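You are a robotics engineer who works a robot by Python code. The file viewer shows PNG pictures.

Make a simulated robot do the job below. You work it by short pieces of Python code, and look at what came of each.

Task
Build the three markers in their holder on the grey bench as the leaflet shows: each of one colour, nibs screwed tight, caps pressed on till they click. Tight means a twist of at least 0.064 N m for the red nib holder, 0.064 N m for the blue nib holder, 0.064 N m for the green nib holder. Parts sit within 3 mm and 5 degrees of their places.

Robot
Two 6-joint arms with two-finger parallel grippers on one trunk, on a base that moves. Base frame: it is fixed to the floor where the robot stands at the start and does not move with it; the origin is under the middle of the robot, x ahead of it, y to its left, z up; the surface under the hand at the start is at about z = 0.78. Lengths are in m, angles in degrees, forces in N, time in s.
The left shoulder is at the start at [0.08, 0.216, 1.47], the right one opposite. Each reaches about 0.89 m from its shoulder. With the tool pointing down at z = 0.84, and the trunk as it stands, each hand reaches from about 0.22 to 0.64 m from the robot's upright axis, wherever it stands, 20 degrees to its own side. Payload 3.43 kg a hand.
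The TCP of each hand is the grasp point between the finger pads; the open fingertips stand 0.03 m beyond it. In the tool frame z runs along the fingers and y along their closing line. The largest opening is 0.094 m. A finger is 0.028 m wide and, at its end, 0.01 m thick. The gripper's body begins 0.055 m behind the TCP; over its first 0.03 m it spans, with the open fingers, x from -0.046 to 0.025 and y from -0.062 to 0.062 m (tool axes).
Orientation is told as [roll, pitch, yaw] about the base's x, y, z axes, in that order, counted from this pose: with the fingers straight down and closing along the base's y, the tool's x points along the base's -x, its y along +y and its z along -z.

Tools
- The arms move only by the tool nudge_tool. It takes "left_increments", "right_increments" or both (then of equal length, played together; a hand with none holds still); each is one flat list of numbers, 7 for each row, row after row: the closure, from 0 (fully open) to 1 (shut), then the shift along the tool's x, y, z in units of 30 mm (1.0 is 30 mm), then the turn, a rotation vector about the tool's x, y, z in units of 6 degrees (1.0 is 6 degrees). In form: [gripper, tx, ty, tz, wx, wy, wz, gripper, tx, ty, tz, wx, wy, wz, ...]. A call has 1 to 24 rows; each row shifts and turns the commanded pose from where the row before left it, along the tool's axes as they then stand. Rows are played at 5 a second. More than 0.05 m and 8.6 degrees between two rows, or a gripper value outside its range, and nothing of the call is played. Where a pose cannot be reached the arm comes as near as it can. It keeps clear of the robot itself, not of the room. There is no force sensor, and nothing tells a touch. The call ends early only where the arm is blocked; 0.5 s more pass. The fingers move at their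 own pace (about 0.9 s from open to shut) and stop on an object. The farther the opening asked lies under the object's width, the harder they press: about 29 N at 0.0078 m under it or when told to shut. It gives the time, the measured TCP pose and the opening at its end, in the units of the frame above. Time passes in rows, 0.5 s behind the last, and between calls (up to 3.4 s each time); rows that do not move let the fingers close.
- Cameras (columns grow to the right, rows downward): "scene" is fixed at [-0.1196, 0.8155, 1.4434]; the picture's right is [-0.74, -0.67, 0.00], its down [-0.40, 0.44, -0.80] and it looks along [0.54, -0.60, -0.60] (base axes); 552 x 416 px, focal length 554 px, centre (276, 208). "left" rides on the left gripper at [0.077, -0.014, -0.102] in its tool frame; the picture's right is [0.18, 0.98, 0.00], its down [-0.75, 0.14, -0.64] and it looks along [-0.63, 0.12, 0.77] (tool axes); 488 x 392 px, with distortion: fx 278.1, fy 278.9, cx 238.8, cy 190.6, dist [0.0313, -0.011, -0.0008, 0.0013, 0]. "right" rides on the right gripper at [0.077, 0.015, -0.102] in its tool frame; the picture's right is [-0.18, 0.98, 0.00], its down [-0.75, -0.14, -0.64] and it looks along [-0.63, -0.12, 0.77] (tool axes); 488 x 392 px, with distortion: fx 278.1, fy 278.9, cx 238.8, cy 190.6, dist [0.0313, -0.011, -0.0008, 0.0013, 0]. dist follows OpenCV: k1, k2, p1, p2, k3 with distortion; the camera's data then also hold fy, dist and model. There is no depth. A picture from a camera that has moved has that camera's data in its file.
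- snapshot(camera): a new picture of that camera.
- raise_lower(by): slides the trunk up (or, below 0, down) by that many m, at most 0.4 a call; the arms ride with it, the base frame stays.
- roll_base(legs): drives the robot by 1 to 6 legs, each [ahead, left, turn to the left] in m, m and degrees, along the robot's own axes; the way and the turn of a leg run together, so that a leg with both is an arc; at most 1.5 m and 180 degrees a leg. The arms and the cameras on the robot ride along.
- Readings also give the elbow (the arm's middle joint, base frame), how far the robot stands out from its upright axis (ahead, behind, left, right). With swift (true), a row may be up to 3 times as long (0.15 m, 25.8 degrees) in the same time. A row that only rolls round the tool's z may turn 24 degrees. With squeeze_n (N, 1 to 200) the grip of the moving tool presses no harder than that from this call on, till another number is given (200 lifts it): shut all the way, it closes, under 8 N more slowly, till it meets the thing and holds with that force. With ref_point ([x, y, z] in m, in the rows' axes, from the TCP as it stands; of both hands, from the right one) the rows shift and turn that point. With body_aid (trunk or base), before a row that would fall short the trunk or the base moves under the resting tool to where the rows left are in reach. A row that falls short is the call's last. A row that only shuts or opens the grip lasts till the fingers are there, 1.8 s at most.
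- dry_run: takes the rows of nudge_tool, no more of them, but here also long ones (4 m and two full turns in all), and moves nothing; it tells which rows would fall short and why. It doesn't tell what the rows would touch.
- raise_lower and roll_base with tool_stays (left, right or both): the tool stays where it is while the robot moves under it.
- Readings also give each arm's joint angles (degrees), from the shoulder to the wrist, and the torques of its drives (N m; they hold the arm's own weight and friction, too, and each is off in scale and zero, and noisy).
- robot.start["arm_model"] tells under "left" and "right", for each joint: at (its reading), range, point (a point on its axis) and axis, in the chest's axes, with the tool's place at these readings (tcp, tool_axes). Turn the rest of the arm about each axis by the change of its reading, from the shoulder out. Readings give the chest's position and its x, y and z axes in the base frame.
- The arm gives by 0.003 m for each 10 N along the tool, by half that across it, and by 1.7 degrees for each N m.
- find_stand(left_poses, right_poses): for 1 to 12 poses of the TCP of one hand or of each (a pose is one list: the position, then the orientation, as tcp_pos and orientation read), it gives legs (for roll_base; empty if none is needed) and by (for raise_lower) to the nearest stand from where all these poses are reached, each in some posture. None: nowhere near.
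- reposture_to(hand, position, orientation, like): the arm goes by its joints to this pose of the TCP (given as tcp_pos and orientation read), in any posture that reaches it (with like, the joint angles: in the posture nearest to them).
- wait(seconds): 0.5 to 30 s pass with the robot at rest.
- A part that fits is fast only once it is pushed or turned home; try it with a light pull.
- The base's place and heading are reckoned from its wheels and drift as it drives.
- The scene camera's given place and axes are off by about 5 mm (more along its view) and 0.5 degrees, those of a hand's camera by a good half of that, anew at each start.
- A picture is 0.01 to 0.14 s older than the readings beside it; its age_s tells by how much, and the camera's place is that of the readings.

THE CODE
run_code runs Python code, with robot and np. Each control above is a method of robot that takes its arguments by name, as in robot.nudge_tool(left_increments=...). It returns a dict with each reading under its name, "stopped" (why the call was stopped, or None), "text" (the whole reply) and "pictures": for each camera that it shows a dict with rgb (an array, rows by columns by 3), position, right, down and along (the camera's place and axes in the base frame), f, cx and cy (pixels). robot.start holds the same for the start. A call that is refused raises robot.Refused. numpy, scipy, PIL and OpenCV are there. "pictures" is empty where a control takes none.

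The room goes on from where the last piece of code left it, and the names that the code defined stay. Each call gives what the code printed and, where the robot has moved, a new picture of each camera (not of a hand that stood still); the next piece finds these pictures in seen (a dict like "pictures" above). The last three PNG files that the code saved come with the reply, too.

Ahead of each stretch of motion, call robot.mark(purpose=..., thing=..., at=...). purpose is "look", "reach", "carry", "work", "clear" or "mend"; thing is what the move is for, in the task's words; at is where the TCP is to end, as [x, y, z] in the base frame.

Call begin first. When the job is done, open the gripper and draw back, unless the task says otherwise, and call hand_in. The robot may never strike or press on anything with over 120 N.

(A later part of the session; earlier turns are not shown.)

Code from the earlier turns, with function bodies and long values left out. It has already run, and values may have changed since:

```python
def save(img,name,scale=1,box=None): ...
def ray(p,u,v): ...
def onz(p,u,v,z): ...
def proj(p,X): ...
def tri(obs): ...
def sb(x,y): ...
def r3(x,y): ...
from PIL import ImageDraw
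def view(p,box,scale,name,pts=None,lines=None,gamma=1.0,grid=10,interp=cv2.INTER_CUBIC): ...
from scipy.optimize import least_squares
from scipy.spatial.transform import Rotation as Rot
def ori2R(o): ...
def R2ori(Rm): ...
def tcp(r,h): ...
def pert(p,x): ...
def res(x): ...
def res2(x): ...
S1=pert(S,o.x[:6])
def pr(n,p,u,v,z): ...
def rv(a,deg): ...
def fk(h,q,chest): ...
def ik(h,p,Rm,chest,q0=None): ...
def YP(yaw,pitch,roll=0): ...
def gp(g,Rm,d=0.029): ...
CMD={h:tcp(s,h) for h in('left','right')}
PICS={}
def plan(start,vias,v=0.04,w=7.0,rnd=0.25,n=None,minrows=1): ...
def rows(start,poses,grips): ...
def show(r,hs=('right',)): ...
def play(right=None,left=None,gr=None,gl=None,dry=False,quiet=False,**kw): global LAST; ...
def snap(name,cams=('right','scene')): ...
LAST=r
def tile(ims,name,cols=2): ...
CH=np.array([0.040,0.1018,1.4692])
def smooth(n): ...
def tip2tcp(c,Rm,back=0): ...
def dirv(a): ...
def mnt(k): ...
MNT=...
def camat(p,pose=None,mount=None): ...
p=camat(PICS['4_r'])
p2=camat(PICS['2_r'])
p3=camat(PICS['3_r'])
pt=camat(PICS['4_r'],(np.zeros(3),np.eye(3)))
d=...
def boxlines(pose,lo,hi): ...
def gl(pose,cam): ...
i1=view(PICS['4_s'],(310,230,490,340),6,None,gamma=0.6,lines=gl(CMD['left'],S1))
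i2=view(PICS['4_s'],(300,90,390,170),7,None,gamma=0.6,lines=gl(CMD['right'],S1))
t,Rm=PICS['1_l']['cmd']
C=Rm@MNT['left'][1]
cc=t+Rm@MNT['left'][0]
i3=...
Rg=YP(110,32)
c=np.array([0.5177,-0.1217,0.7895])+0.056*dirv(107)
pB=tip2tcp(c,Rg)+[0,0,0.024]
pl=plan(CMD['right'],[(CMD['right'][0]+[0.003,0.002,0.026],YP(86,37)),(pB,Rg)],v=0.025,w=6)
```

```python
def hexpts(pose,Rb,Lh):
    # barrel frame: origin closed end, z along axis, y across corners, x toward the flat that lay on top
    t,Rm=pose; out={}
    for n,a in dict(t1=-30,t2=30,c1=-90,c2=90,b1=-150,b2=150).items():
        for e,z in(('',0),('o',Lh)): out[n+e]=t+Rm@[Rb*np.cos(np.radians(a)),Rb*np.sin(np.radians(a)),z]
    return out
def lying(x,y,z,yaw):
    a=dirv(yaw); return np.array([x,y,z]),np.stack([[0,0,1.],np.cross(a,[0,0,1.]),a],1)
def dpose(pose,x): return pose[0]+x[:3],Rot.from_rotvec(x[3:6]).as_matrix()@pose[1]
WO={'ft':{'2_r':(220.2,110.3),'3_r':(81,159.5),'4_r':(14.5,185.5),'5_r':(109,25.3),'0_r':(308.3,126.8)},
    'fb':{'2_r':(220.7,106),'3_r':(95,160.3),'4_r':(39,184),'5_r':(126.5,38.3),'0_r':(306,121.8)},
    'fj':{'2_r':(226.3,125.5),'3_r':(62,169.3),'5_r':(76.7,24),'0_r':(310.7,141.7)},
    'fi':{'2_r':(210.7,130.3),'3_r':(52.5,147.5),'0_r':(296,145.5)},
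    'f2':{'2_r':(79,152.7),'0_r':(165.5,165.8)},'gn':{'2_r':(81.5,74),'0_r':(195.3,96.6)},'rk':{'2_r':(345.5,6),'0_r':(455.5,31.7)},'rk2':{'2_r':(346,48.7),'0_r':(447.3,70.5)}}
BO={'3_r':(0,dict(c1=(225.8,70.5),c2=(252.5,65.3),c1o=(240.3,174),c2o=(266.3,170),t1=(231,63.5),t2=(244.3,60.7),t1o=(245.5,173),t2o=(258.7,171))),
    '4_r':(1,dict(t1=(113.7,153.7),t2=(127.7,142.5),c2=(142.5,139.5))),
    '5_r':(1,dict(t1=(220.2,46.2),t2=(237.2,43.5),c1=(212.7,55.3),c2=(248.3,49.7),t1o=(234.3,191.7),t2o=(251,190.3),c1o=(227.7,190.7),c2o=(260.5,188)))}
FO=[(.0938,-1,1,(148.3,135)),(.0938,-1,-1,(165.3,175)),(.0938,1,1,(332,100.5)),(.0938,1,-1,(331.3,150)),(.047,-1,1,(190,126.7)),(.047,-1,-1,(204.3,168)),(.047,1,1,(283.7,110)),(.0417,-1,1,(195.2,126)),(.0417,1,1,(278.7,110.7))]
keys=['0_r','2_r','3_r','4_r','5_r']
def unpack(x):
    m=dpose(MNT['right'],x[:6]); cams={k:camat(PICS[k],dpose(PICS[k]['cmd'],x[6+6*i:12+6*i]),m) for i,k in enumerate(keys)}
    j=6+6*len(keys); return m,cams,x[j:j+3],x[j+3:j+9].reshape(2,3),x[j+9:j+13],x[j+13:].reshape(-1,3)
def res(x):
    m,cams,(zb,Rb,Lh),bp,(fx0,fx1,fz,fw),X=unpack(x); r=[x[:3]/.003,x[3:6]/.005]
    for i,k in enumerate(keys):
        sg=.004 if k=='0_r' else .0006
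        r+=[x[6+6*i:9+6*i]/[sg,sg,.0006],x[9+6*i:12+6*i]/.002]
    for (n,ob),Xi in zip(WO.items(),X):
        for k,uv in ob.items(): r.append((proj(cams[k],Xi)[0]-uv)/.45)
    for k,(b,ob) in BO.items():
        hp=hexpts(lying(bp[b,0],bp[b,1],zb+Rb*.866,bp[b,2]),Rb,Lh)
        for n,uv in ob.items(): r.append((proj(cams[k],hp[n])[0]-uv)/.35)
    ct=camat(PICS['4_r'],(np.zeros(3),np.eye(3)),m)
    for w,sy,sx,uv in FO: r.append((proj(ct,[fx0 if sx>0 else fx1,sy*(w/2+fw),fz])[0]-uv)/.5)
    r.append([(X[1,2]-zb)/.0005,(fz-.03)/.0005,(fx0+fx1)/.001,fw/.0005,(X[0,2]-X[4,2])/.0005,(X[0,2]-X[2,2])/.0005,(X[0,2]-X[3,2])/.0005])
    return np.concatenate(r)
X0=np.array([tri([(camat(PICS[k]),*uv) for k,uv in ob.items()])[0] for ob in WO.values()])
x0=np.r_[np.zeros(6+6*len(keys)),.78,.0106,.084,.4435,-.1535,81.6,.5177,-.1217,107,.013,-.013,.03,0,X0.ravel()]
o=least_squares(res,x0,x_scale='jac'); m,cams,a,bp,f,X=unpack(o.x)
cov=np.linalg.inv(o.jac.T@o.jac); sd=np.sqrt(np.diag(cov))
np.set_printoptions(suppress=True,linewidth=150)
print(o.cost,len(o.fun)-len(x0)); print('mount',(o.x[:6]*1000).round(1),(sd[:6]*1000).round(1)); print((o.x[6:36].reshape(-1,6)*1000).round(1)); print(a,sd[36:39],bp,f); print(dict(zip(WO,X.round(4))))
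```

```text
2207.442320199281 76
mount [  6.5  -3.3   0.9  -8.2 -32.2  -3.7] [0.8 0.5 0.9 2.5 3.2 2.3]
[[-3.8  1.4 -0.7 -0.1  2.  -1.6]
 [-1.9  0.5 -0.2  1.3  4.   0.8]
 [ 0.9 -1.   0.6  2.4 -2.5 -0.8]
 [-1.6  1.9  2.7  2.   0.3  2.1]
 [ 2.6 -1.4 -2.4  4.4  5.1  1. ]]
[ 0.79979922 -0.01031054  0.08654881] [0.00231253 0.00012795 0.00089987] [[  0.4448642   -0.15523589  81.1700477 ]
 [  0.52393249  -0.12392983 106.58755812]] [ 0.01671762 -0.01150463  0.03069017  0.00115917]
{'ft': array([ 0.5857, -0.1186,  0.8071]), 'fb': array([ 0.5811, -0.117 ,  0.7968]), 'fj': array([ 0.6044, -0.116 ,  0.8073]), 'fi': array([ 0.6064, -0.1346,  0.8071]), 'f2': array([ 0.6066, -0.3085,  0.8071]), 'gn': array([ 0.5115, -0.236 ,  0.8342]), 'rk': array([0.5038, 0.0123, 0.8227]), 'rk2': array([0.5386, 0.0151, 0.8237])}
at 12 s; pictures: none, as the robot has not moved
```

```python
def hexpts(pose,Rb,Lh):
    t,Rm=pose; out={}
    for n,a in dict(t1=30,t2=-30,c1=90,c2=-90,b1=150,b2=-150).items():
        for e,z in(('',0),('o',Lh)): out[n+e]=t+Rm@[Rb*np.cos(np.radians(a)),Rb*np.sin(np.radians(a)),z]
    return out
o=least_squares(res,x0,x_scale='jac'); m,cams,a,bp,f,X=unpack(o.x)
cov=np.linalg.inv(o.jac.T@o.jac); sd=np.sqrt(np.diag(cov))
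print(o.cost,len(o.fun)-len(x0)); print('mount',(o.x[:6]*1000).round(1),(sd[:6]*1000).round(1)); print((o.x[6:36].reshape(-1,6)*1000).round(1)); print(a,sd[36:39],bp,f); print(dict(zip(WO,X.round(4))))
print(o.fun.round(1))
```

```text
73.10125505816876 76
mount [-2.6 -2.6  0.4 -4.5  2.2  0.4] [0.8 0.4 0.9 2.4 3.  2.3]
[[-1.2 -0.5 -0.1 -0.5  0.4 -0.4]
 [ 0.6  0.7  0.2  2.2 -1.3  1.1]
 [ 0.4 -0.2  0.1 -0.2 -1.8 -0.3]
 [-0.2  0.3 -0.4  0.6  0.5 -1.6]
 [-0.7 -0.8  0.2 -1.9  0.4  0.9]]
[0.77754356 0.01072442 0.08393733] [0.00253598 0.00013315 0.00088524] [[  0.44480168  -0.15228069  81.24410441]
 [  0.51934431  -0.12052466 106.58528267]] [ 0.0133577  -0.0136763   0.03009647  0.00052229]
{'ft': array([ 0.59  , -0.1197,  0.7968]), 'fb': array([ 0.5904, -0.1202,  0.7778]), 'fj': array([ 0.6097, -0.1173,  0.7967]), 'fi': array([ 0.6117, -0.1367,  0.7967]), 'f2': array([ 0.6112, -0.3142,  0.7968]), 'gn': array([ 0.5151, -0.2396,  0.8277]), 'rk': array([0.5088, 0.015 , 0.8112]), 'rk2': array([0.5447, 0.0178, 0.8109])}
[-0.9 -0.9  0.1 -0.9  0.4  0.1 -0.3 -0.1 -0.1 -0.2  0.2 -0.2  1.   1.2  0.3  1.1 -0.7  0.5  0.7 -0.4  0.2 -0.1 -0.9 -0.2 -0.4  0.5 -0.7  0.3  0.2
 -0.8 -1.2 -1.3  0.3 -0.9  0.2  0.4  0.5  2.4  1.2 -0.1 -0.7 -1.2  1.5  0.9  1.   2.1  0.3 -1.7  0.8  0.7  0.9 -0.1 -2.6 -0.9 -1.  -1.4 -0.8  1.2
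 -1.8 -0.4  1.   0.7  0.7 -1.   0.8 -0.3 -0.7 -0.2 -0.4 -0.9  0.3 -0.6 -0.3  0.6 -0.   0.2  0.  -0.2  0.1 -0.4 -0.1  0.4  0.  -0.1 -0.   0.1  0.3
 -1.4 -0.6 -0.9 -0.8 -0.2 -0.3  0.6 -0.6  1.3  0.8  1.8 -0.1 -0.7  1.2 -0.6 -0.6 -1.   0.6  1.1  0.1  1.1 -2.7  2.3  1.8  2.3  1.1 -4.  -0.3 -2.4
 -0.4  0.9  1.3  0.6 -0.3 -0.2 -0.1 -0.7 -1.8 -1.3  0.7  0.4  0.6  1.1 -0.9 -2.6  0.8  0.2 -0.1  2.1  0.  -0.   0.3 -0.2 -0.7  0.5  0.4  0.2 -0.3
  1.  -0.1  0.1  0.1]
at 12 s; pictures: none, as the robot has not moved
```

```python
MNT1=m
Rg=YP(109.5,32); c=np.array([0.5193,-0.1205,0.7867])+0.056*dirv(106.6)
pG=tip2tcp(c,Rg)
robot.mark(purpose='reach',thing='red barrel',at=list(pG))
pl=plan(CMD['right'],[(pG,Rg)],v=0.012,minrows=3)
r=play(right=pl+[pl[-1]]*2,gr=[0.55]*(len(pl)+1)+[1.0])
snap('6')
view(PICS['6_r'],(160,10,330,220),5,'a.png',gamma=0.8)
view(PICS['6_s'],(270,60,400,190),8,'b.png',gamma=0.7)
```

```text
right t 14.5 pos [ 0.4983 -0.0562  0.8137] ori [-0.1, 32.2, 109.4] w 0.0211 err mm [ 0.3 -4.4  1.6] deg [-0.16 -0.15 -0.05]
   q [-25.6, 8.0, 0.0, 64.8, -32.7, -78.6, -75.6] tq [0.55, 8.01, 0.56, 4.51, -0.35, -0.23, -0.06] chest [0.0397, 0.0989, 1.4709] stopped None
at 15 s; pictures: scene, right, a.png, b.png
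```

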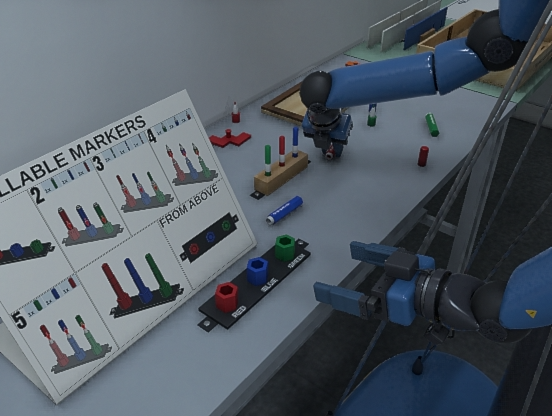

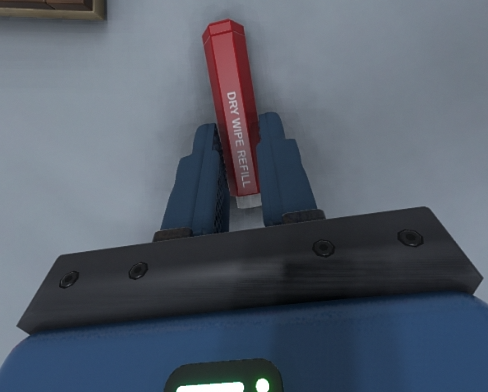

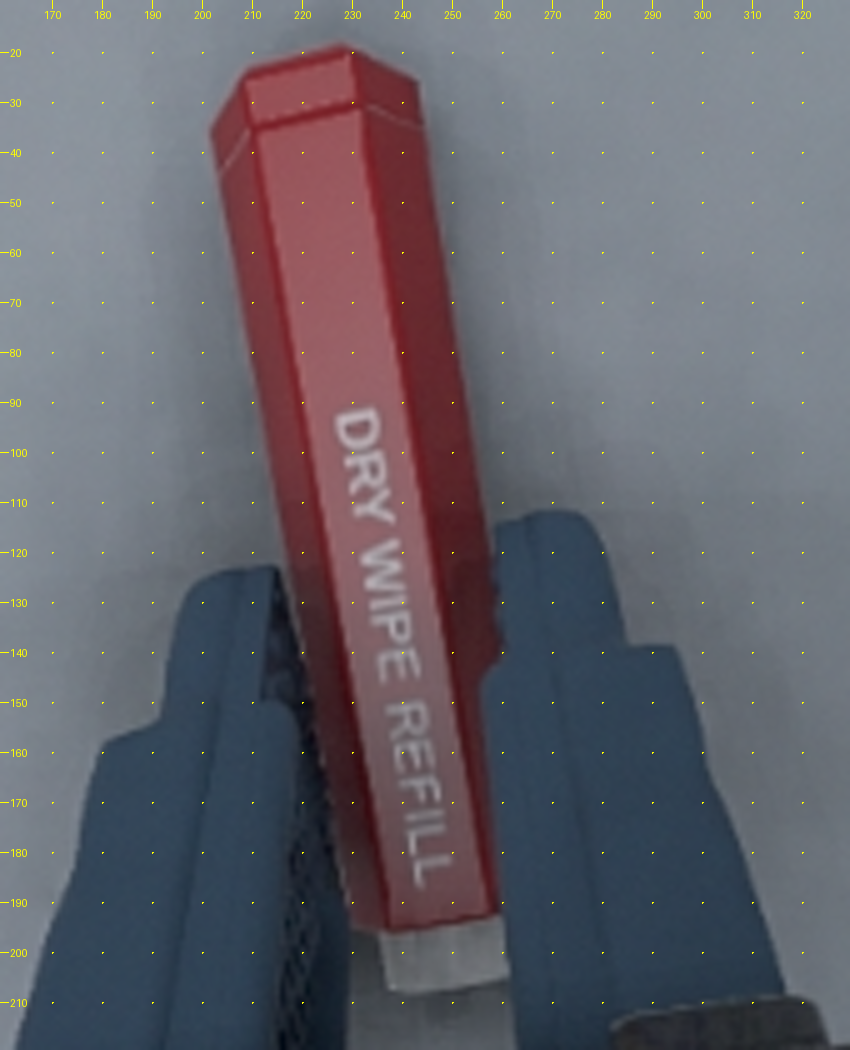

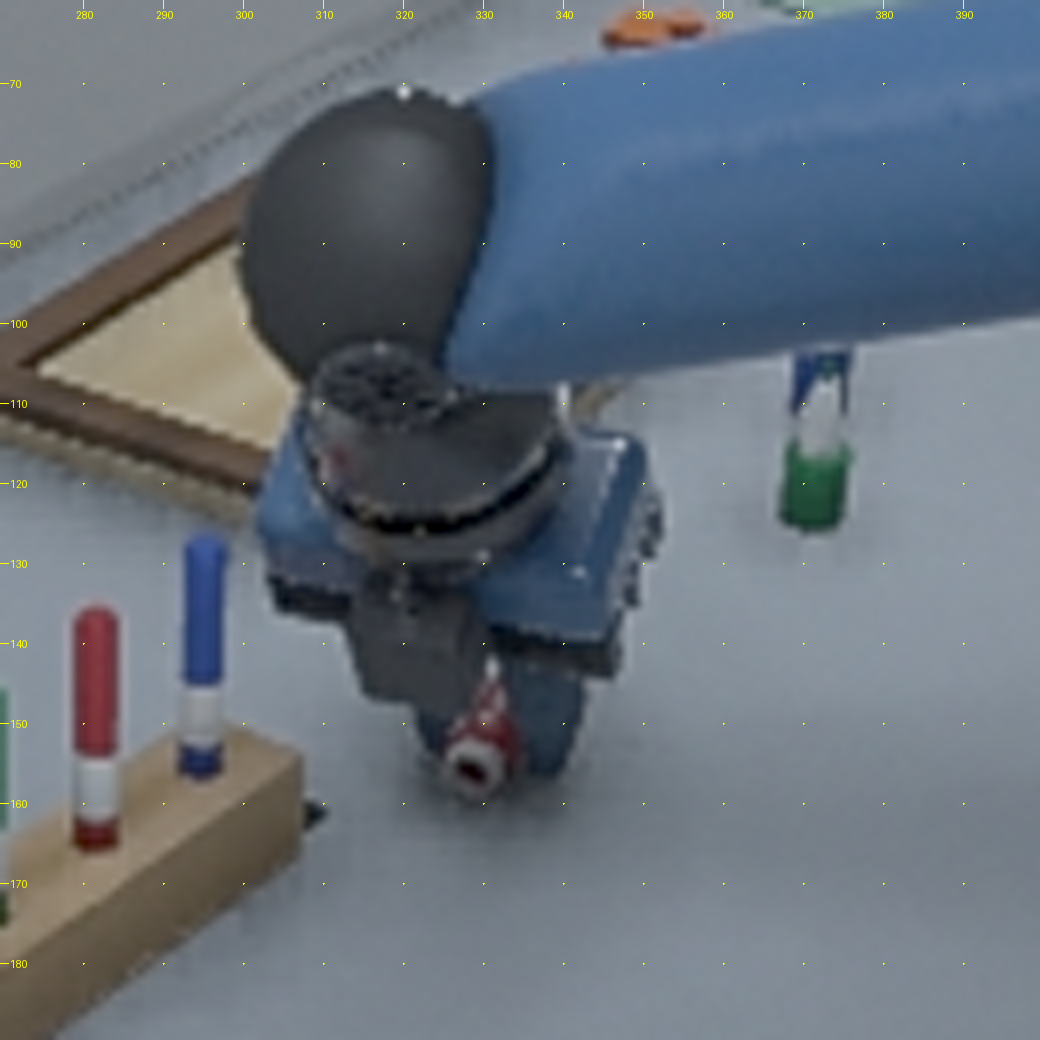

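```python
MNT['right']=MNT1
def inv(P): return -P[1].T@P[0],P[1].T
def mul(A,B): return A[0]+A[1]@B[0],A[1]@B[1]
def fit_barrel_inhand(pic,uvs,init,Rb=0.0107,Lh=0.084,prior=(.002,.03)):
    ct=camat(pic,(np.zeros(3),np.eye(3)))
    def f(x):
        hp=hexpts(dpose(init,x),Rb,Lh)
        return np.r_[np.concatenate([(proj(ct,hp[n])[0]-uv)/.4 for n,uv in uvs.items()]),x[:3]/prior[0],x[3:]/prior[1]]
    o=least_squares(f,np.zeros(6),x_scale='jac'); print('inhand d',(o.x[:3]*1000).round(1),np.degrees(o.x[3:]).round(2),'res',(o.fun*.4).round(1)[:-6]); return dpose(init,o.x)
B0=mul(inv(CMD['right']),lying(*(c[:2]-0.056*dirv(109.5)[:2]),0.7883,109.5))
BH=fit_barrel_inhand(PICS['6_r'],dict(t1=(208.7,23),t2=(229,18),c1=(201.3,36),c2=(243,25.5),t1o=(236.7,196),t2o=(257.7,192.7),c1o=(230,195)),B0)
print(B0,BH)
SOCK={'r':np.array([0.3445,0.4185]),'b':np.array([0.3488,0.3435]),'g':np.array([0.3531,0.2686])}; ZS=0.818; YAWH=3.3
def upright(xy,z,yaw):
    # yaw: heading of the tool; barrel x (old top flat) points back to the wrist
    xh=-dirv(yaw); return np.array([xy[0],xy[1],z]),np.stack([xh,np.cross([0,0,1.],xh),[0,0,1.]],1)
T=mul(upright(SOCK['r'],ZS+0.01,93.3),inv(BH)); print(T[0],R2ori(T[1]))
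mid=(np.array([0.405,0.215,0.945]),YP(97,-33))
cm=camat(PICS['6_r'],mid)
view(PICS['6_r'],(0,0,488,392),2,'a.png',pts=proj(cm,[[*SOCK[k],z] for k in 'rbg' for z in(ZS,.785)]),grid=0)
pl=plan(CMD['right'],[(CMD['right'][0]+[-0.02,-0.005,0.07],YP(108,27)),(np.array([0.435,0.06,0.945]),YP(102,-3)),mid],v=.04,w=7)
play(right=pl,dry=True)
for p_,R_ in pl: print(p_.round(3),R2ori(R_).round(0),mul((p_,R_),BH)[0].round(3),ik('right',p_,R_,CH)[0].round(0))
```

```text
inhand d [-0.9 -0.8  2.6] [-0.41 -2.87 -1.14] res [-0.9  0.7  0.6  0.3  0.7 -0.9 -0.3 -0.3  0.3 -0.1  0.1 -0.1 -0.5  0.4]
(array([0.04833856, 0.        , 0.0583186 ]), array([[ 0.52991926, -0.        , -0.8480481 ],
       [-0.        , -1.        ,  0.        ],
       [-0.8480481 , -0.        , -0.52991926]])) (array([ 0.04741109, -0.00076905,  0.06094523]), array([[ 0.5715432 , -0.02005767, -0.8203268 ],
       [-0.01690906, -0.99977682,  0.01266439],
       [-0.82039774,  0.00663271, -0.5717548 ]]))
[0.34559579 0.39563632 0.90174805] [  1.26889619 -55.1175211   91.29009316]
DRY 13 every row is in reach
[ 0.494 -0.053  0.826] [ -0.  31. 109.] [ 0.518 -0.121  0.798] [-25.   6.   0.  70. -31. -81. -78.]
[ 0.486 -0.055  0.853] [ -0.  29. 109.] [ 0.51  -0.122  0.823] [-25.   3.   0.  79. -29. -86. -81.]
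[ 0.476 -0.048  0.881] [ -0.  25. 108.] [ 0.498 -0.113  0.846] [-24.   1.   0.  88. -25. -92. -84.]
[ 0.467 -0.027  0.898] [ -0.  19. 106.] [ 0.486 -0.089  0.856] [-25.   1.   0.  93. -19. -96. -83.]
[ 0.458 -0.002  0.912] [ -0.  13. 105.] [ 0.475 -0.06   0.863] [-26.   1.   0.  97. -13. -99. -81.]
[0.449 0.023 0.924] [ -0.   7. 104.] [ 0.463 -0.029  0.869] [ -26.    1.    0.  100.   -7. -101.  -79.]
[0.441 0.051 0.934] [ -0.   0. 103.] [0.452 0.005 0.873] [ -27.    1.    0.  102.   -0. -102.  -75.]
[0.433 0.08  0.94 ] [ -0.  -6. 102.] [0.442 0.04  0.874] [ -28.    1.    0.  102.    6. -101.  -72.]
[0.425 0.111 0.944] [ -0. -13. 100.] [0.433 0.079 0.874] [-30.   1.   0. 102.  12. -98. -68.]
[0.419 0.143 0.945] [ -0. -19.  99.] [0.424 0.119 0.872] [-32.   1.   0. 101.  18. -94. -65.]
[0.412 0.177 0.945] [ -0. -26.  98.] [0.416 0.161 0.87 ] [-34.   2.   0.  99.  23. -89. -63.]
[0.407 0.202 0.945] [ -0. -31.  97.] [0.41  0.193 0.868] [-35.   2.   0.  97.  27. -84. -61.]
[0.405 0.215 0.945] [  0. -33.  97.] [0.407 0.209 0.868] [-36.   2.   0.  96.  29. -82. -61.]
at 15 s; pictures: scene, a.png
```

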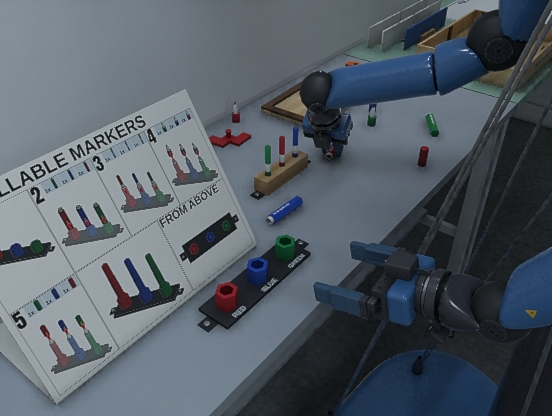

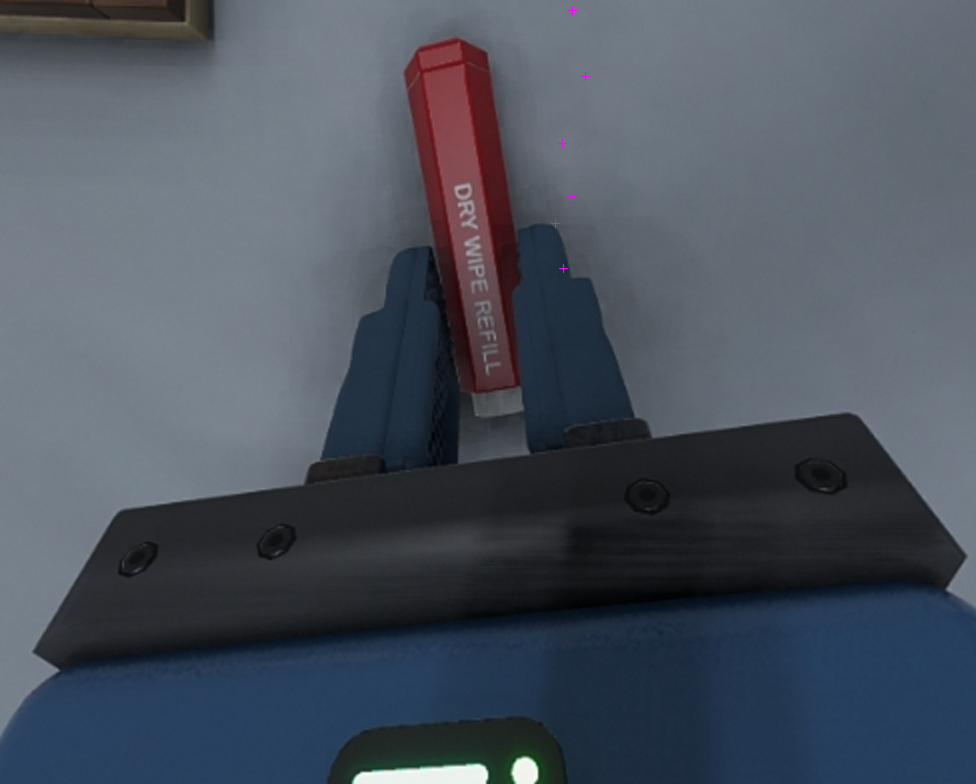

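```python
mid=(np.array([0.408,0.225,0.955]),YP(95,-38))
pl=plan(CMD['right'],[(CMD['right'][0]+[-0.02,-0.005,0.07],YP(108,27)),(np.array([0.435,0.06,0.945]),YP(102,-3)),mid],v=.04,w=7)
robot.mark(purpose='carry',thing='red barrel',at=[0.345,0.393,0.86])
r=play(right=pl)
snap('7',('right','left','scene'))
view(PICS['7_r'],(190,0,360,210),6,'a.png',gamma=0.8)
mnt('7_r')
```

```text
right t 17.7 pos [0.406  0.2228 0.9554] ori [0.3, -38.0, 94.8] w 0.021 err mm [-2.  -2.2  0.4] deg [-0.02  0.24 -0.02]
   q [-35.7, 1.5, 0.0, 96.7, 32.9, -78.7, -60.3] tq [0.36, 7.41, 0.59, 5.71, 0.42, 0.46, -0.04] chest [0.0397, 0.0989, 1.4709] stopped None
7_r tcp [ 0.0769  0.0157 -0.1027] [-0.1842  0.983   0.0003 -0.7523 -0.1407 -0.6437 -0.6327 -0.1188  0.7653]
7_r cmd [ 0.0782  0.0177 -0.1043] [-0.1869  0.9825 -0.0027 -0.7519 -0.1448 -0.6433 -0.6324 -0.1182  0.7656]
at 18 s; pictures: scene, right, a.png
```

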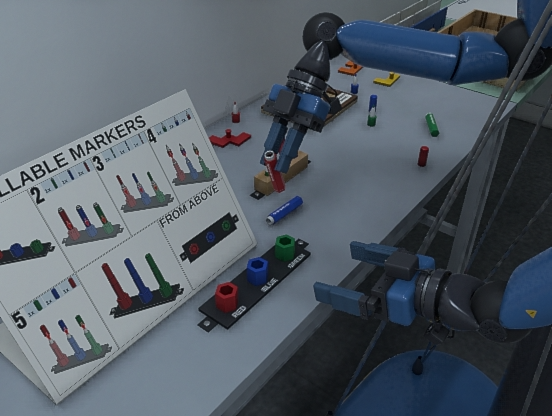

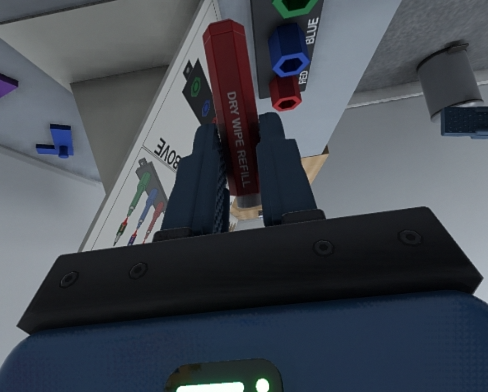

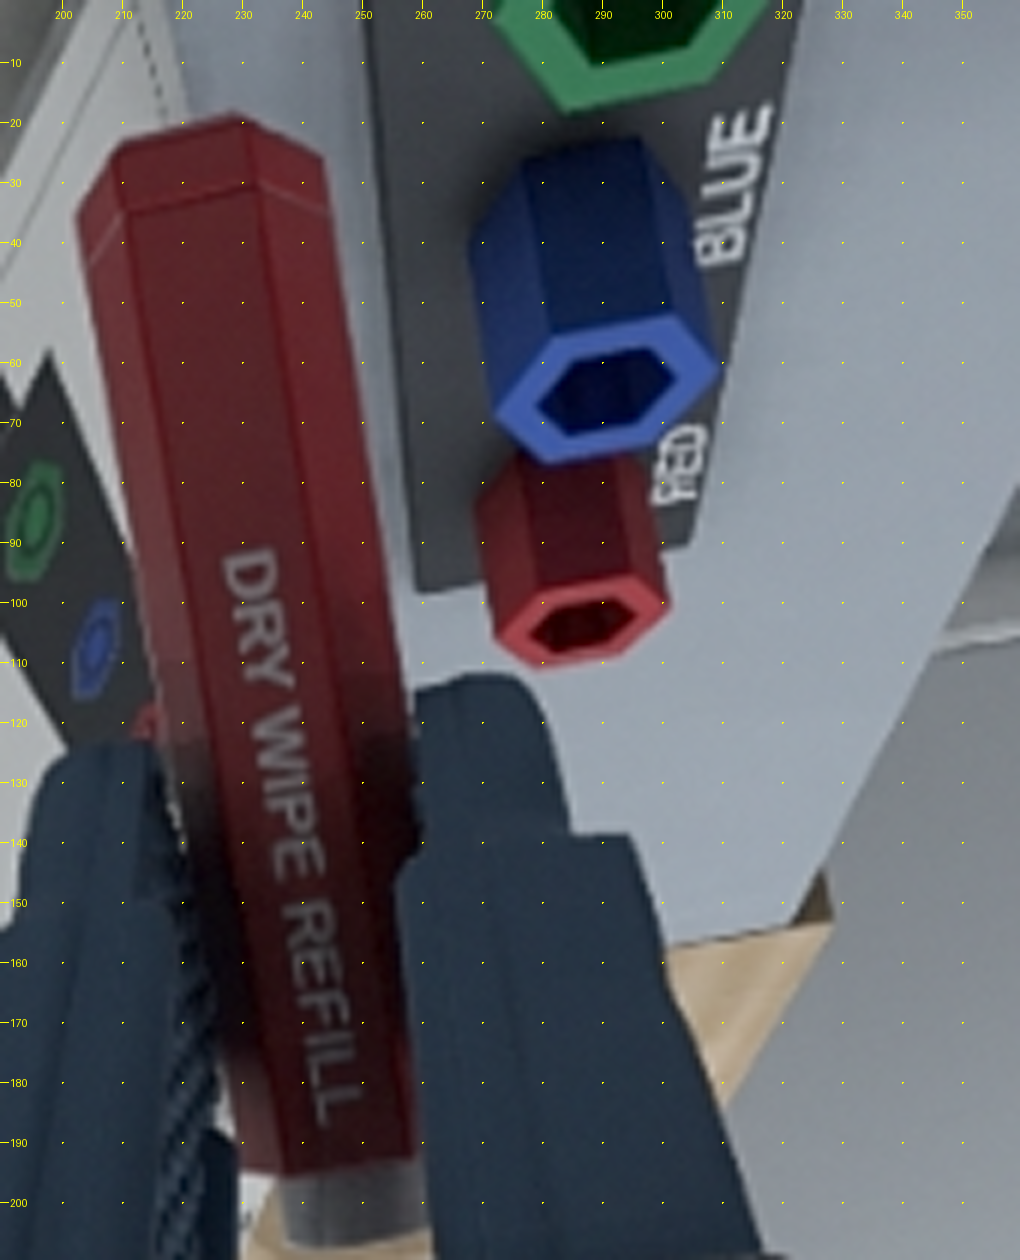

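```python
from scipy.ndimage import map_coordinates, gaussian_filter1d
# primitive: dict(k='hex'|'cyl'|'hexring'|'circ', r, r1, z0, z1, top, bot, side); hex corners at 30+60i deg
def prim_samples(pm,cl,step):
    """samples as rows (ux,uy,f, tx,ty,tz): point=(r(f)*ux,r(f)*uy,z0+f*(z1-z0))"""
    k=pm['k'];r=pm['r'];z0=pm['z0'];z1=pm.get('z1',z0);out=[]
    nz=max(2,int(abs(z1-z0)/step))
    f0,f1=pm.get('span',(0,1)); fs=f0+(f1-f0)*(np.arange(nz)+.5)/nz
    if k in('hex','hexring'):
        A=np.radians(30+60*np.arange(7));V=np.stack([np.cos(A),np.sin(A)],1)
        front=[(cl[:2]-r*V[i])@(V[i]+V[i+1])>0 for i in range(6)]; ne=max(2,int(r/step))
        for i in range(6):
            for f,zz,sg,on in((0,z0,-1,pm.get('bot',1)),(1,z1,1,pm.get('top',1))):
                if k=='hexring': vis=(f==1 and cl[2]>z0)
                else: vis=on and (front[i] or sg*(cl[2]-zz)>0) and (on!=2 or front[i]!=(sg*(cl[2]-zz)>0))
                if vis:
                    for u in .15+.7*(np.arange(ne)+.5)/ne: out.append([*(V[i]*(1-u)+V[i+1]*u),f,*(V[i+1]-V[i]),0])
            if k=='hex' and pm.get('side',1) and (front[i]!=front[i-1] or (pm.get('crease') and front[i])):
                for f in fs: out.append([*V[i],f,0,0,1])
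    else:
        r1=pm.get('r1',r); D=np.hypot(*cl[:2]); a0=np.arctan2(cl[1],cl[0])
        sl=(r1-r)/(z1-z0) if z1!=z0 else 0; rc=r+sl*(cl[2]-z0); da=np.arccos(np.clip(rc/D,-1,1))
        for f,zz,rr,sg,on in((0,z0,r,-1,pm.get('bot',1)),(1,z1,r1,1,pm.get('top',1))):
            if k=='circ': 
                if f==0: continue
            elif not on: continue
            n=max(10,int(2*np.pi*rr/step))
            for a in (np.arange(n)+.5)/n*2*np.pi-np.pi:
                fr=abs(a)<da; cap=sg*(cl[2]-zz)>0
                if abs(abs(a)-da)<.2: continue
                if k=='circ': vis=(fr if pm.get('near') else (not fr if pm.get('far') else cap))
                else: vis=(fr or cap) and (on!=2 or fr!=cap)
                if vis: out.append([np.cos(a+a0),np.sin(a+a0),f,-np.sin(a+a0),np.cos(a+a0),0])
        if k=='cyl' and pm.get('side',1) and abs(rc)<D:
            for a in(a0-da,a0+da):
                for f in fs: out.append([np.cos(a),np.sin(a),f,sl*np.cos(a),sl*np.sin(a),1])
    return np.array(out).reshape(-1,6)
def prim_pts(pm,sm):
    r=pm['r']+(pm.get('r1',pm['r'])-pm['r'])*sm[:,2]; z=pm['z0']+(pm.get('z1',pm['z0'])-pm['z0'])*sm[:,2]
    return np.stack([r*sm[:,0],r*sm[:,1],z],1)
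def prim_hull(pm,pose):
    if pm['k']=='box':
        lo,hi=pm['lo'],pm['hi'];V=np.array([[x,y,z] for x in(lo[0],hi[0]) for y in(lo[1],hi[1]) for z in(lo[2],hi[2])])
    else:
        A=np.radians(30+60*np.arange(6)) if pm['k']=='hex' else np.arange(16)*np.pi/8
        V=np.array([[rr*np.cos(a),rr*np.sin(a),z] for a in A for rr,z in((pm['r'],pm['z0']),(pm.get('r1',pm['r']),pm['z1']))])
    return V@pose[1].T+pose[0]
from scipy.spatial import ConvexHull
def blocked(o,X,V,mg):
    E=ConvexHull(V).equations; d=X-o; num=-(E[:,:3]@o+E[:,3]-mg); den=d@E[:,:3].T
    with np.errstate(divide='ignore',invalid='ignore'): t=num/den
    tin=np.where(den<0,t,-np.inf).max(1); tout=np.where(den>0,t,np.inf).min(1); L=np.linalg.norm(d,axis=1)
    return (tin<tout)&(tin<1-(0.001+2*max(mg,0))/L)&(tout>0)
def fingers(w):
    o=[]
    for sg in(-1,1):
        a,b=sorted([sg*w/2,sg*(w/2+.0105)]);o.append(dict(k='box',lo=(-.0137,a,0),hi=(.0137,b,.03)))
        a,b=sorted([sg*w/2,sg*(w/2+.0145)]);o.append(dict(k='box',lo=(-.0145,a,-.055),hi=(.0145,b,.011)))
    return o+[dict(k='box',lo=(-.025,-.047,-.10),hi=(.025,.047,-.055)),dict(k='box',lo=(-.046,-.02,-.10),hi=(-.025,.02,-.06))]
def associate(cam,objs,rng,pxstep=2.0,gmin=6,excl=None):
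    img=cam['rgb'].astype(np.float32); H,W=img.shape[:2]; out=[]
    hulls=[(oi,pi,prim_hull(pm,ob['pose'])) for oi,ob in enumerate(objs) for pi,pm in enumerate(ob['prims']) if pm['k'] in('hex','cyl','box')]
    for oi,ob in enumerate(objs):
        if ob.get('occ'): continue
        t,Rm=ob['pose']; cl=Rm.T@(cam['position']-t); step=pxstep*np.linalg.norm(cl)/cam['f']
        for pi,pm in enumerate(ob['prims']):
            if pm['k']=='box' or pm.get('occ'): continue
            sm=prim_samples(pm,cl,step)
            if not len(sm): continue
            X=prim_pts(pm,sm)@Rm.T+t; ok=(X-cam['position'])@cam['along']>.02
            for oj,pj,V in hulls:
                if oj==oi and (pj==pi or pm['k'] in('hexring','circ') and pj==pm.get('on',-1)): continue
                ok&=~blocked(cam['position'],X,V,(-.0001 if oj==oi else step*.6))
            uv=proj(cam,X); tg=proj(cam,X+1e-4*sm[:,3:]@Rm.T)-uv; tg/=np.linalg.norm(tg,axis=1)[:,None]+1e-12; nr=np.stack([-tg[:,1],tg[:,0]],1)
            ok&=(uv[:,0]>3)&(uv[:,0]<W-4)&(uv[:,1]>3)&(uv[:,1]<H-4)
            if excl is not None: ok&=~excl(uv)
            if not ok.any(): continue
            sm,uv,tg,nr=sm[ok],uv[ok],tg[ok],nr[ok]
            ts=np.arange(-rng-1.5,rng+1.51,.25); prof=0
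            for dt in(-.7,0,.7):
                P=uv[:,None]+nr[:,None]*ts[None,:,None]+tg[:,None]*dt
                prof=prof+np.stack([map_coordinates(img[...,c],[P[...,1],P[...,0]],order=1,mode='nearest') for c in range(3)],-1)/3
            g3=gaussian_filter1d(prof,2.2,axis=1,order=1)*4; gm=g3.mean(-1,keepdims=True)
            g=np.sqrt((gm[...,0]*pm.get('lum',.6))**2+((g3-gm)**2).sum(-1))
            gw=g*np.exp(-.5*(ts/(rng*1.2))**2); gw[:,np.abs(ts)>rng]=0
            pk=np.zeros_like(g,bool); pk[:,1:-1]=(g[:,1:-1]>=g[:,:-2])&(g[:,1:-1]>g[:,2:]); gw*=pk
            j=gw.argmax(1).clip(1,len(ts)-2); i=np.arange(len(j)); a,b,c_=g[i,j-1],g[i,j],g[i,j+1]
            off=ts[j]+.25*np.clip(.5*(a-c_)/(a-2*b+c_-1e-9),-1,1); good=(gw[i,j]>0)&(b>gmin)
            if good.any(): out.append((oi,pi,sm[good],(uv+nr*off[:,None])[good],nr[good],np.minimum(1,b[good]/20)))
    return out
def edge_res(cam,objs,asc):
    r=[]
    for oi,pi,sm,e,nr,wt in asc:
        t,Rm=objs[oi]['pose']; X=prim_pts(objs[oi]['prims'][pi],sm)@Rm.T+t
        d=((proj(cam,X)-e)*nr).sum(1)*wt; r.append(np.sign(d)*np.sqrt(2*.16*(np.sqrt(1+d*d/.16)-1)))
    return np.concatenate(r) if r else np.zeros(0)
def efit(model,x0,sig,rngs=(4,2.5,1.5),extra=None,px=0.6,verbose=True,names=None):
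    """model(x)->list of (cam,objs[,excl]); x0, sig: prior mean and sigma"""
    x0=np.array(x0,float);sig=np.array(sig,float);z=np.zeros(len(x0))
    for rng in rngs:
        vs=model(x0+z*sig); asc=[associate(v[0],v[1],rng,excl=v[2] if len(v)>2 else None) for v in vs]
        def f(z):
            x=x0+z*sig; r=[z]+[edge_res(v[0],v[1],a)/px for v,a in zip(model(x),asc)]
            if extra: r.append(np.atleast_1d(extra(x)))
            return np.concatenate(r)
        o=least_squares(f,z,method='lm',max_nfev=12*len(z)+40); z=o.x
    x=x0+z*sig; sd=np.sqrt(np.diag(np.linalg.inv(o.jac.T@o.jac)))*sig; vs=model(x)
    if verbose: print('rms px',[(len(r),round(float(np.sqrt((r**2).mean())),2)) for r in [edge_res(v[0],v[1],a) for v,a in zip(vs,asc)] if len(r)])
    if names:
        print('; '.join(f'{n}={a:.4f}±{b:.4f}' for n,a,b in zip(names,x,sd) if n))
    return x,sd,(vs,asc)
def eview(fit,i,scale=None,pad=10,gamma=.7,maxpx=620):
    vs,asc=fit; cam,objs=vs[i][:2]; U=[];E=[]
    for oi,pi,sm,e,nr,wt in asc[i]:
        t,Rm=objs[oi]['pose']; U.append(proj(cam,prim_pts(objs[oi]['prims'][pi],sm)@Rm.T+t));E.append(e)
    U=np.concatenate(U);E=np.concatenate(E); x0,y0=np.maximum(U.min(0)-pad,0).astype(int); x1,y1=(U.max(0)+pad).astype(int)
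    sc_=scale or max(2,min(12,int(maxpx/max(x1-x0,y1-y0))))
    im=view(cam,(x0,y0,x1,y1),sc_,None,gamma=gamma,grid=20); d=ImageDraw.Draw(im)
    for P,col in((E,(0,255,255)),(U,(255,255,0))):
        for u,v in P:
            X,Y=(u-x0+.5)*sc_-.5,(v-y0+.5)*sc_-.5; d.rectangle([X-.6,Y-.6,X+.6,Y+.6],fill=col)
    return im
def Rz(a): return rv([0,0,1],a)
def sock_obj(xy,yaw,zt,zp,Ro,Ri): return dict(pose=(np.array([xy[0],xy[1],0]),Rz(yaw+90)),prims=[dict(k='hex',r=Ro,z0=zp,z1=zt,bot=1),dict(k='hexring',r=Ri,z0=zt,on=0)])
def socks(hx,hy,yaw,sp,zt,zp,Ro,Ri): return [sock_obj(np.array([hx,hy])+k*sp*dirv(yaw+90)[:2],yaw,zt,zp,Ro,Ri) for k in(1,0,-1)]
def barrel_obj(pose,Rb=.0107,Lh=.084,rn=.008,Ln=.0075): return dict(pose=pose,prims=[dict(k='hex',r=Rb,z0=0,z1=Lh,top=1,bot=2),dict(k='cyl',r=rn,z0=Lh,z1=Lh+Ln,bot=0,top=2,lum=1)])
def hand_obj(pose,w): return dict(pose=pose,prims=fingers(w),occ=True)
# sockets as seen by each camera on its own
def m1(x):
    p=PICS['7_r']; return [(camat(p),socks(*x)+[hand_obj(p['cmd'],.021)])]
x,sd,ft=efit(m1,[.3488,.3435,3.3,.075,.818,.785,.0188,.0115],[.005,.005,1,.0001,.005,.005,.001,.001],rngs=(7,4,2,1.5),names='x y yaw sp zt zp Ro Ri'.split()); i1=eview(ft,0)
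def m2(x): 
    p=PICS['2_l']; return [(camat(p),socks(*x))]
x,sd,ft=efit(m2,[.3488,.3435,3.3,.075,.818,.785,.0188,.0115],[.005,.005,1,.0001,.005,.005,.001,.001],rngs=(5,3,2,1.5),names='x y yaw sp zt zp Ro Ri'.split()); i2=eview(ft,0,4)
def m3(x): return [(dict(S1),socks(*x))]
x,sd,ft=efit(m3,[.3499,.3435,3.3,.075,.818,.785,.0188,.0115],[.005,.005,1,.0001,.005,.005,.001,.001],rngs=(3,2,1.5),names='x y yaw sp zt zp Ro Ri'.split()); i3=eview(ft,0)
tile([i1,i3,i2],'a.png')
```

```text
rms px [(62, 0.18)]
x=0.3487±0.0003; y=0.3491±0.0010; yaw=3.4534±0.1522; sp=0.0750±0.0001; zt=0.8154±0.0008; zp=0.7836±0.0019; Ro=0.0186±0.0002; Ri=0.0116±0.0002
rms px [(104, 0.21)]
x=0.3453±0.0002; y=0.3423±0.0001; yaw=3.2289±0.1045; sp=0.0750±0.0001; zt=0.8213±0.0006; zp=0.7897±0.0015; Ro=0.0185±0.0001; Ri=0.0114±0.0001
rms px [(145, 0.2)]
x=0.3500±0.0013; y=0.3432±0.0013; yaw=3.5045±0.1655; sp=0.0750±0.0001; zt=0.8168±0.0017; zp=0.7856±0.0020; Ro=0.0184±0.0002; Ri=0.0113±0.0002
at 18 s; pictures: a.png
```

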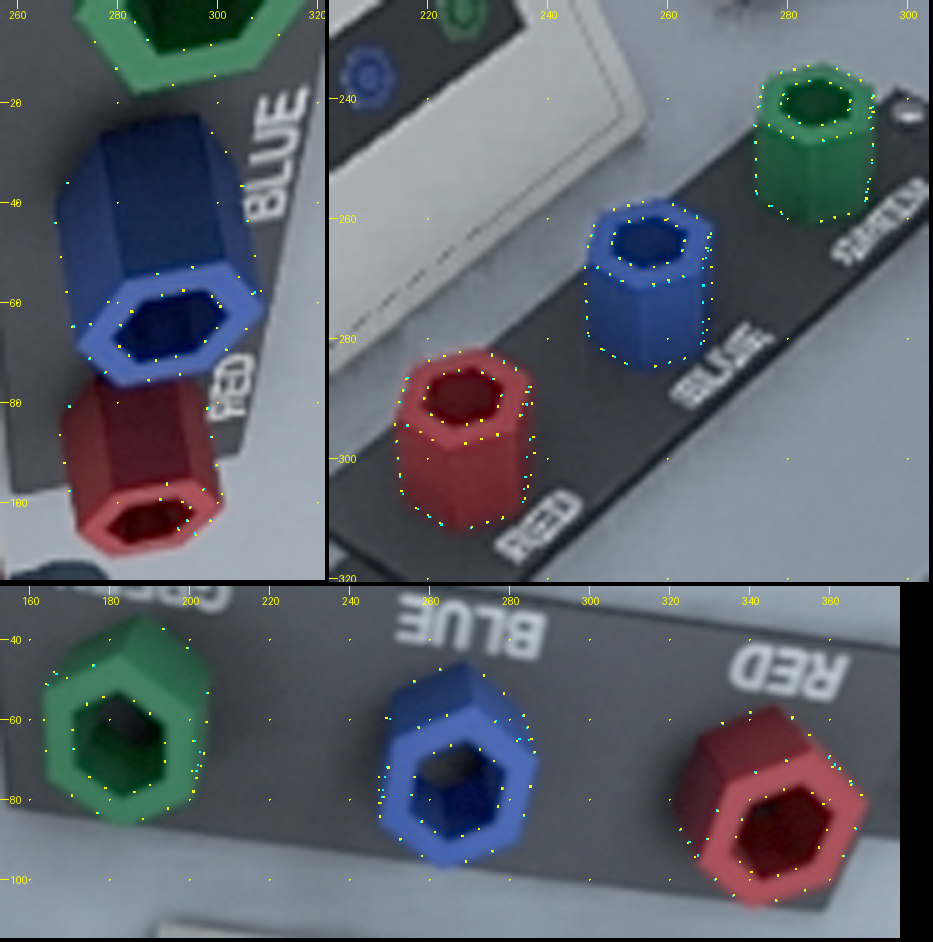

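```python
import inspect
_src_fix=True
def associate(cam,objs,rng,pxstep=2.0,gmin=4,excl=None):
    img=cam['rgb'].astype(np.float32); H,W=img.shape[:2]; out=[]
    hulls=[(oi,pi,prim_hull(pm,ob['pose'])) for oi,ob in enumerate(objs) for pi,pm in enumerate(ob['prims']) if pm['k'] in('hex','cyl','box')]
    for oi,ob in enumerate(objs):
        if ob.get('occ'): continue
        t,Rm=ob['pose']; cl=Rm.T@(cam['position']-t)
        for pi,pm in enumerate(ob['prims']):
            if pm['k']=='box' or pm.get('occ'): continue
            step=pxstep*np.linalg.norm(cl-[0,0,pm['z0']])/cam['f']
            sm=prim_samples(pm,cl,step)
            if not len(sm): continue
            X=prim_pts(pm,sm)@Rm.T+t; ok=(X-cam['position'])@cam['along']>.02
            for oj,pj,V in hulls:
                if oj==oi and (pj==pi or pm['k'] in('hexring','circ') and pj==pm.get('on',-1)): continue
                ok&=~blocked(cam['position'],X,V,(-.0001 if oj==oi else step*.6))
            uv=proj(cam,X); tg=proj(cam,X+1e-4*sm[:,3:]@Rm.T)-uv; tg/=np.linalg.norm(tg,axis=1)[:,None]+1e-12; nr=np.stack([-tg[:,1],tg[:,0]],1)
            ok&=(uv[:,0]>3)&(uv[:,0]<W-4)&(uv[:,1]>3)&(uv[:,1]<H-4)
            if excl is not None: ok&=~excl(uv)
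            if not ok.any(): continue
            sm,uv,tg,nr=sm[ok],uv[ok],tg[ok],nr[ok]
            ts=np.arange(-rng-1.5,rng+1.51,.25); prof=0
            for dt in(-.7,0,.7):
                P=uv[:,None]+nr[:,None]*ts[None,:,None]+tg[:,None]*dt
                prof=prof+np.stack([map_coordinates(img[...,c],[P[...,1],P[...,0]],order=1,mode='nearest') for c in range(3)],-1)/3
            g3=gaussian_filter1d(prof,2.2,axis=1,order=1)*4; gm=g3.mean(-1,keepdims=True)
            g=np.sqrt((gm[...,0]*pm.get('lum',1.0))**2+((g3-gm)**2).sum(-1))
            gw=g*np.exp(-.5*(ts/(rng*1.2))**2); gw[:,np.abs(ts)>rng]=0
            pk=np.zeros_like(g,bool); pk[:,1:-1]=(g[:,1:-1]>=g[:,:-2])&(g[:,1:-1]>g[:,2:]); gw*=pk
            j=gw.argmax(1).clip(1,len(ts)-2); i=np.arange(len(j)); a,b,c_=g[i,j-1],g[i,j],g[i,j+1]
            off=ts[j]+.25*np.clip(.5*(a-c_)/(a-2*b+c_-1e-9),-1,1); good=(gw[i,j]>0)&(b>gmin)
            if good.any(): out.append((oi,pi,sm[good],(uv+nr*off[:,None])[good],nr[good],np.minimum(1,b[good]/20)))
    return out
I4=(np.zeros(3),np.eye(3))
for k in('6_r','7_r'):
    def mb(x):
        p=PICS[k]; return [(camat(p,I4),[barrel_obj(dpose(B0,x[:6]),x[6],x[7]),hand_obj(I4,.021)])]
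    x,sd,ft=efit(mb,[0]*6+[.0107,.084],[.002]*3+[.03]*3+[.0002,.001],names='x y z rx ry rz Rb Lh'.split())
    globals()['i'+k[0]]=eview(ft,0,4)
tile([i6,i7],'a.png')
BH=dpose(B0,np.array([0,-0.0005,0.001,0,0,0]))
T=mul(upright([0.3444,0.421],0.817+0.012,93.3),inv(BH)); print(T[0],R2ori(T[1]))
pl=plan(CMD['right'],[(T[0]+[0.008,-0.04,0.025],YP(93.3,-54)),T],v=.035,w=6)
play(right=pl,dry=True)
for p_,R_ in pl: print(p_.round(3),R2ori(R_).round(0),mul((p_,R_),BH)[0].round(3),(p_+R_@MNT['right'][0]).round(3))
```

```text
rms px [(145, 0.3)]
x=-0.0008±0.0002; y=-0.0008±0.0001; z=0.0028±0.0012; rx=0.0131±0.0207; ry=0.0150±0.0146; rz=-0.0014±0.0130; Rb=0.0108±0.0001; Lh=0.0844±0.0006
rms px [(141, 0.38)]
x=-0.0010±0.0002; y=-0.0007±0.0001; z=0.0034±0.0012; rx=0.0126±0.0209; ry=-0.0148±0.0156; rz=-0.0010±0.0136; Rb=0.0110±0.0001; Lh=0.0841±0.0006
[0.34532206 0.39632267 0.9014275 ] [  0.  -58.   93.3]
DRY 8 every row is in reach
[0.404 0.236 0.953] [ -0. -39.  95.] [0.404 0.236 0.876] [0.402 0.113 0.984]
[0.395 0.257 0.948] [ -0. -42.  95.] [0.395 0.261 0.872] [0.392 0.133 0.974]
[0.383 0.285 0.942] [ -0. -45.  94.] [0.383 0.293 0.866] [0.38  0.16  0.961]
[0.372 0.312 0.936] [ -0. -49.  94.] [0.371 0.325 0.861] [0.368 0.186 0.947]
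[0.36 0.34 0.93] [ -0. -52.  94.] [0.36  0.357 0.855] [0.356 0.214 0.934]
[0.352 0.367 0.919] [ -0. -55.  93.] [0.351 0.388 0.846] [0.346 0.24  0.917]
[0.347 0.386 0.908] [  0. -57.  93.] [0.346 0.41  0.835] [0.342 0.26  0.9  ]
[0.345 0.396 0.901] [  0. -58.  93.] [0.344 0.421 0.829] [0.34  0.27  0.892]
at 18 s; pictures: scene, a.png
```

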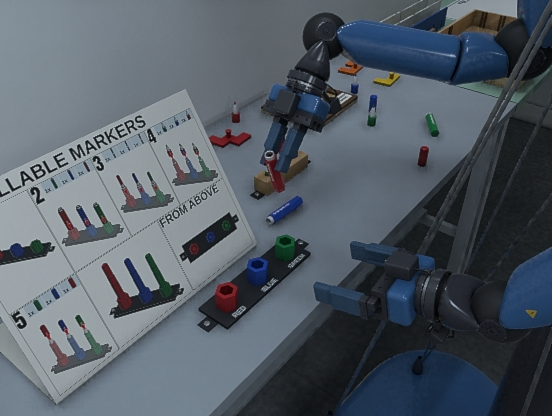

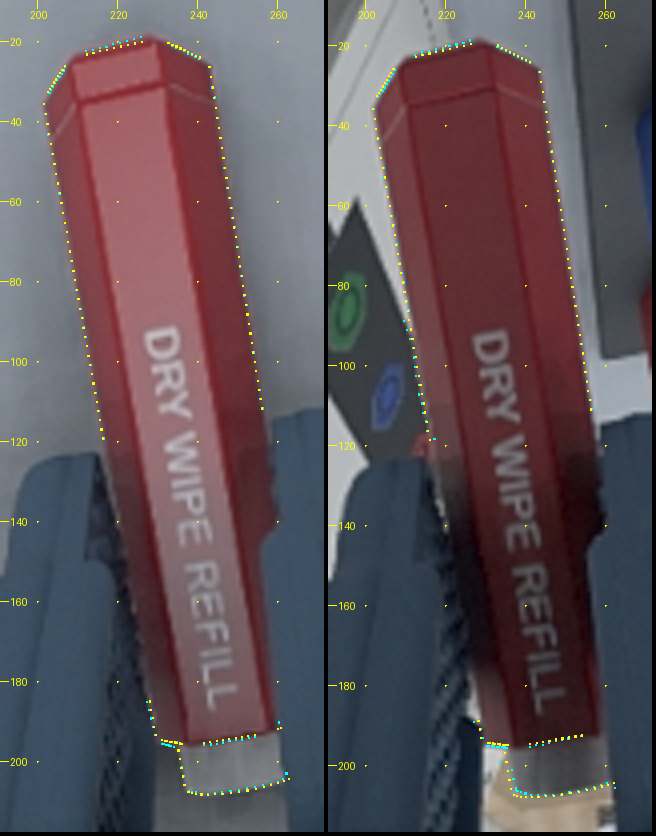

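```python
robot.mark(purpose='carry',thing='red barrel',at=[0.345,0.396,0.857])
r=play(right=pl)
snap('8',('right','left','scene'))
i1=view(PICS['8_r'],(170,0,300,130),6,None,gamma=0.7)
i2=view(PICS['8_s'],(195,205,290,320),7,None,gamma=0.7)
i3=view(PICS['8_l'],(220,0,370,150),5,None,gamma=0.7)
tile([i1,i2,i3],'a.png')
```

```text
right t 19.7 pos [0.3439 0.3925 0.9023] ori [-0.1, -57.8, 93.5] w 0.021 err mm [-1.4 -3.8  0.9] deg [-0.2  -0.06  0.12]
   q [-55.0, 11.7, 0.0, 64.7, 55.4, -39.7, -71.2] tq [-0.01, 10.41, 0.64, 5.86, 0.38, 0.38, 0.02] chest [0.0395, 0.099, 1.4709] stopped None
at 20 s; pictures: scene, right, a.png
```

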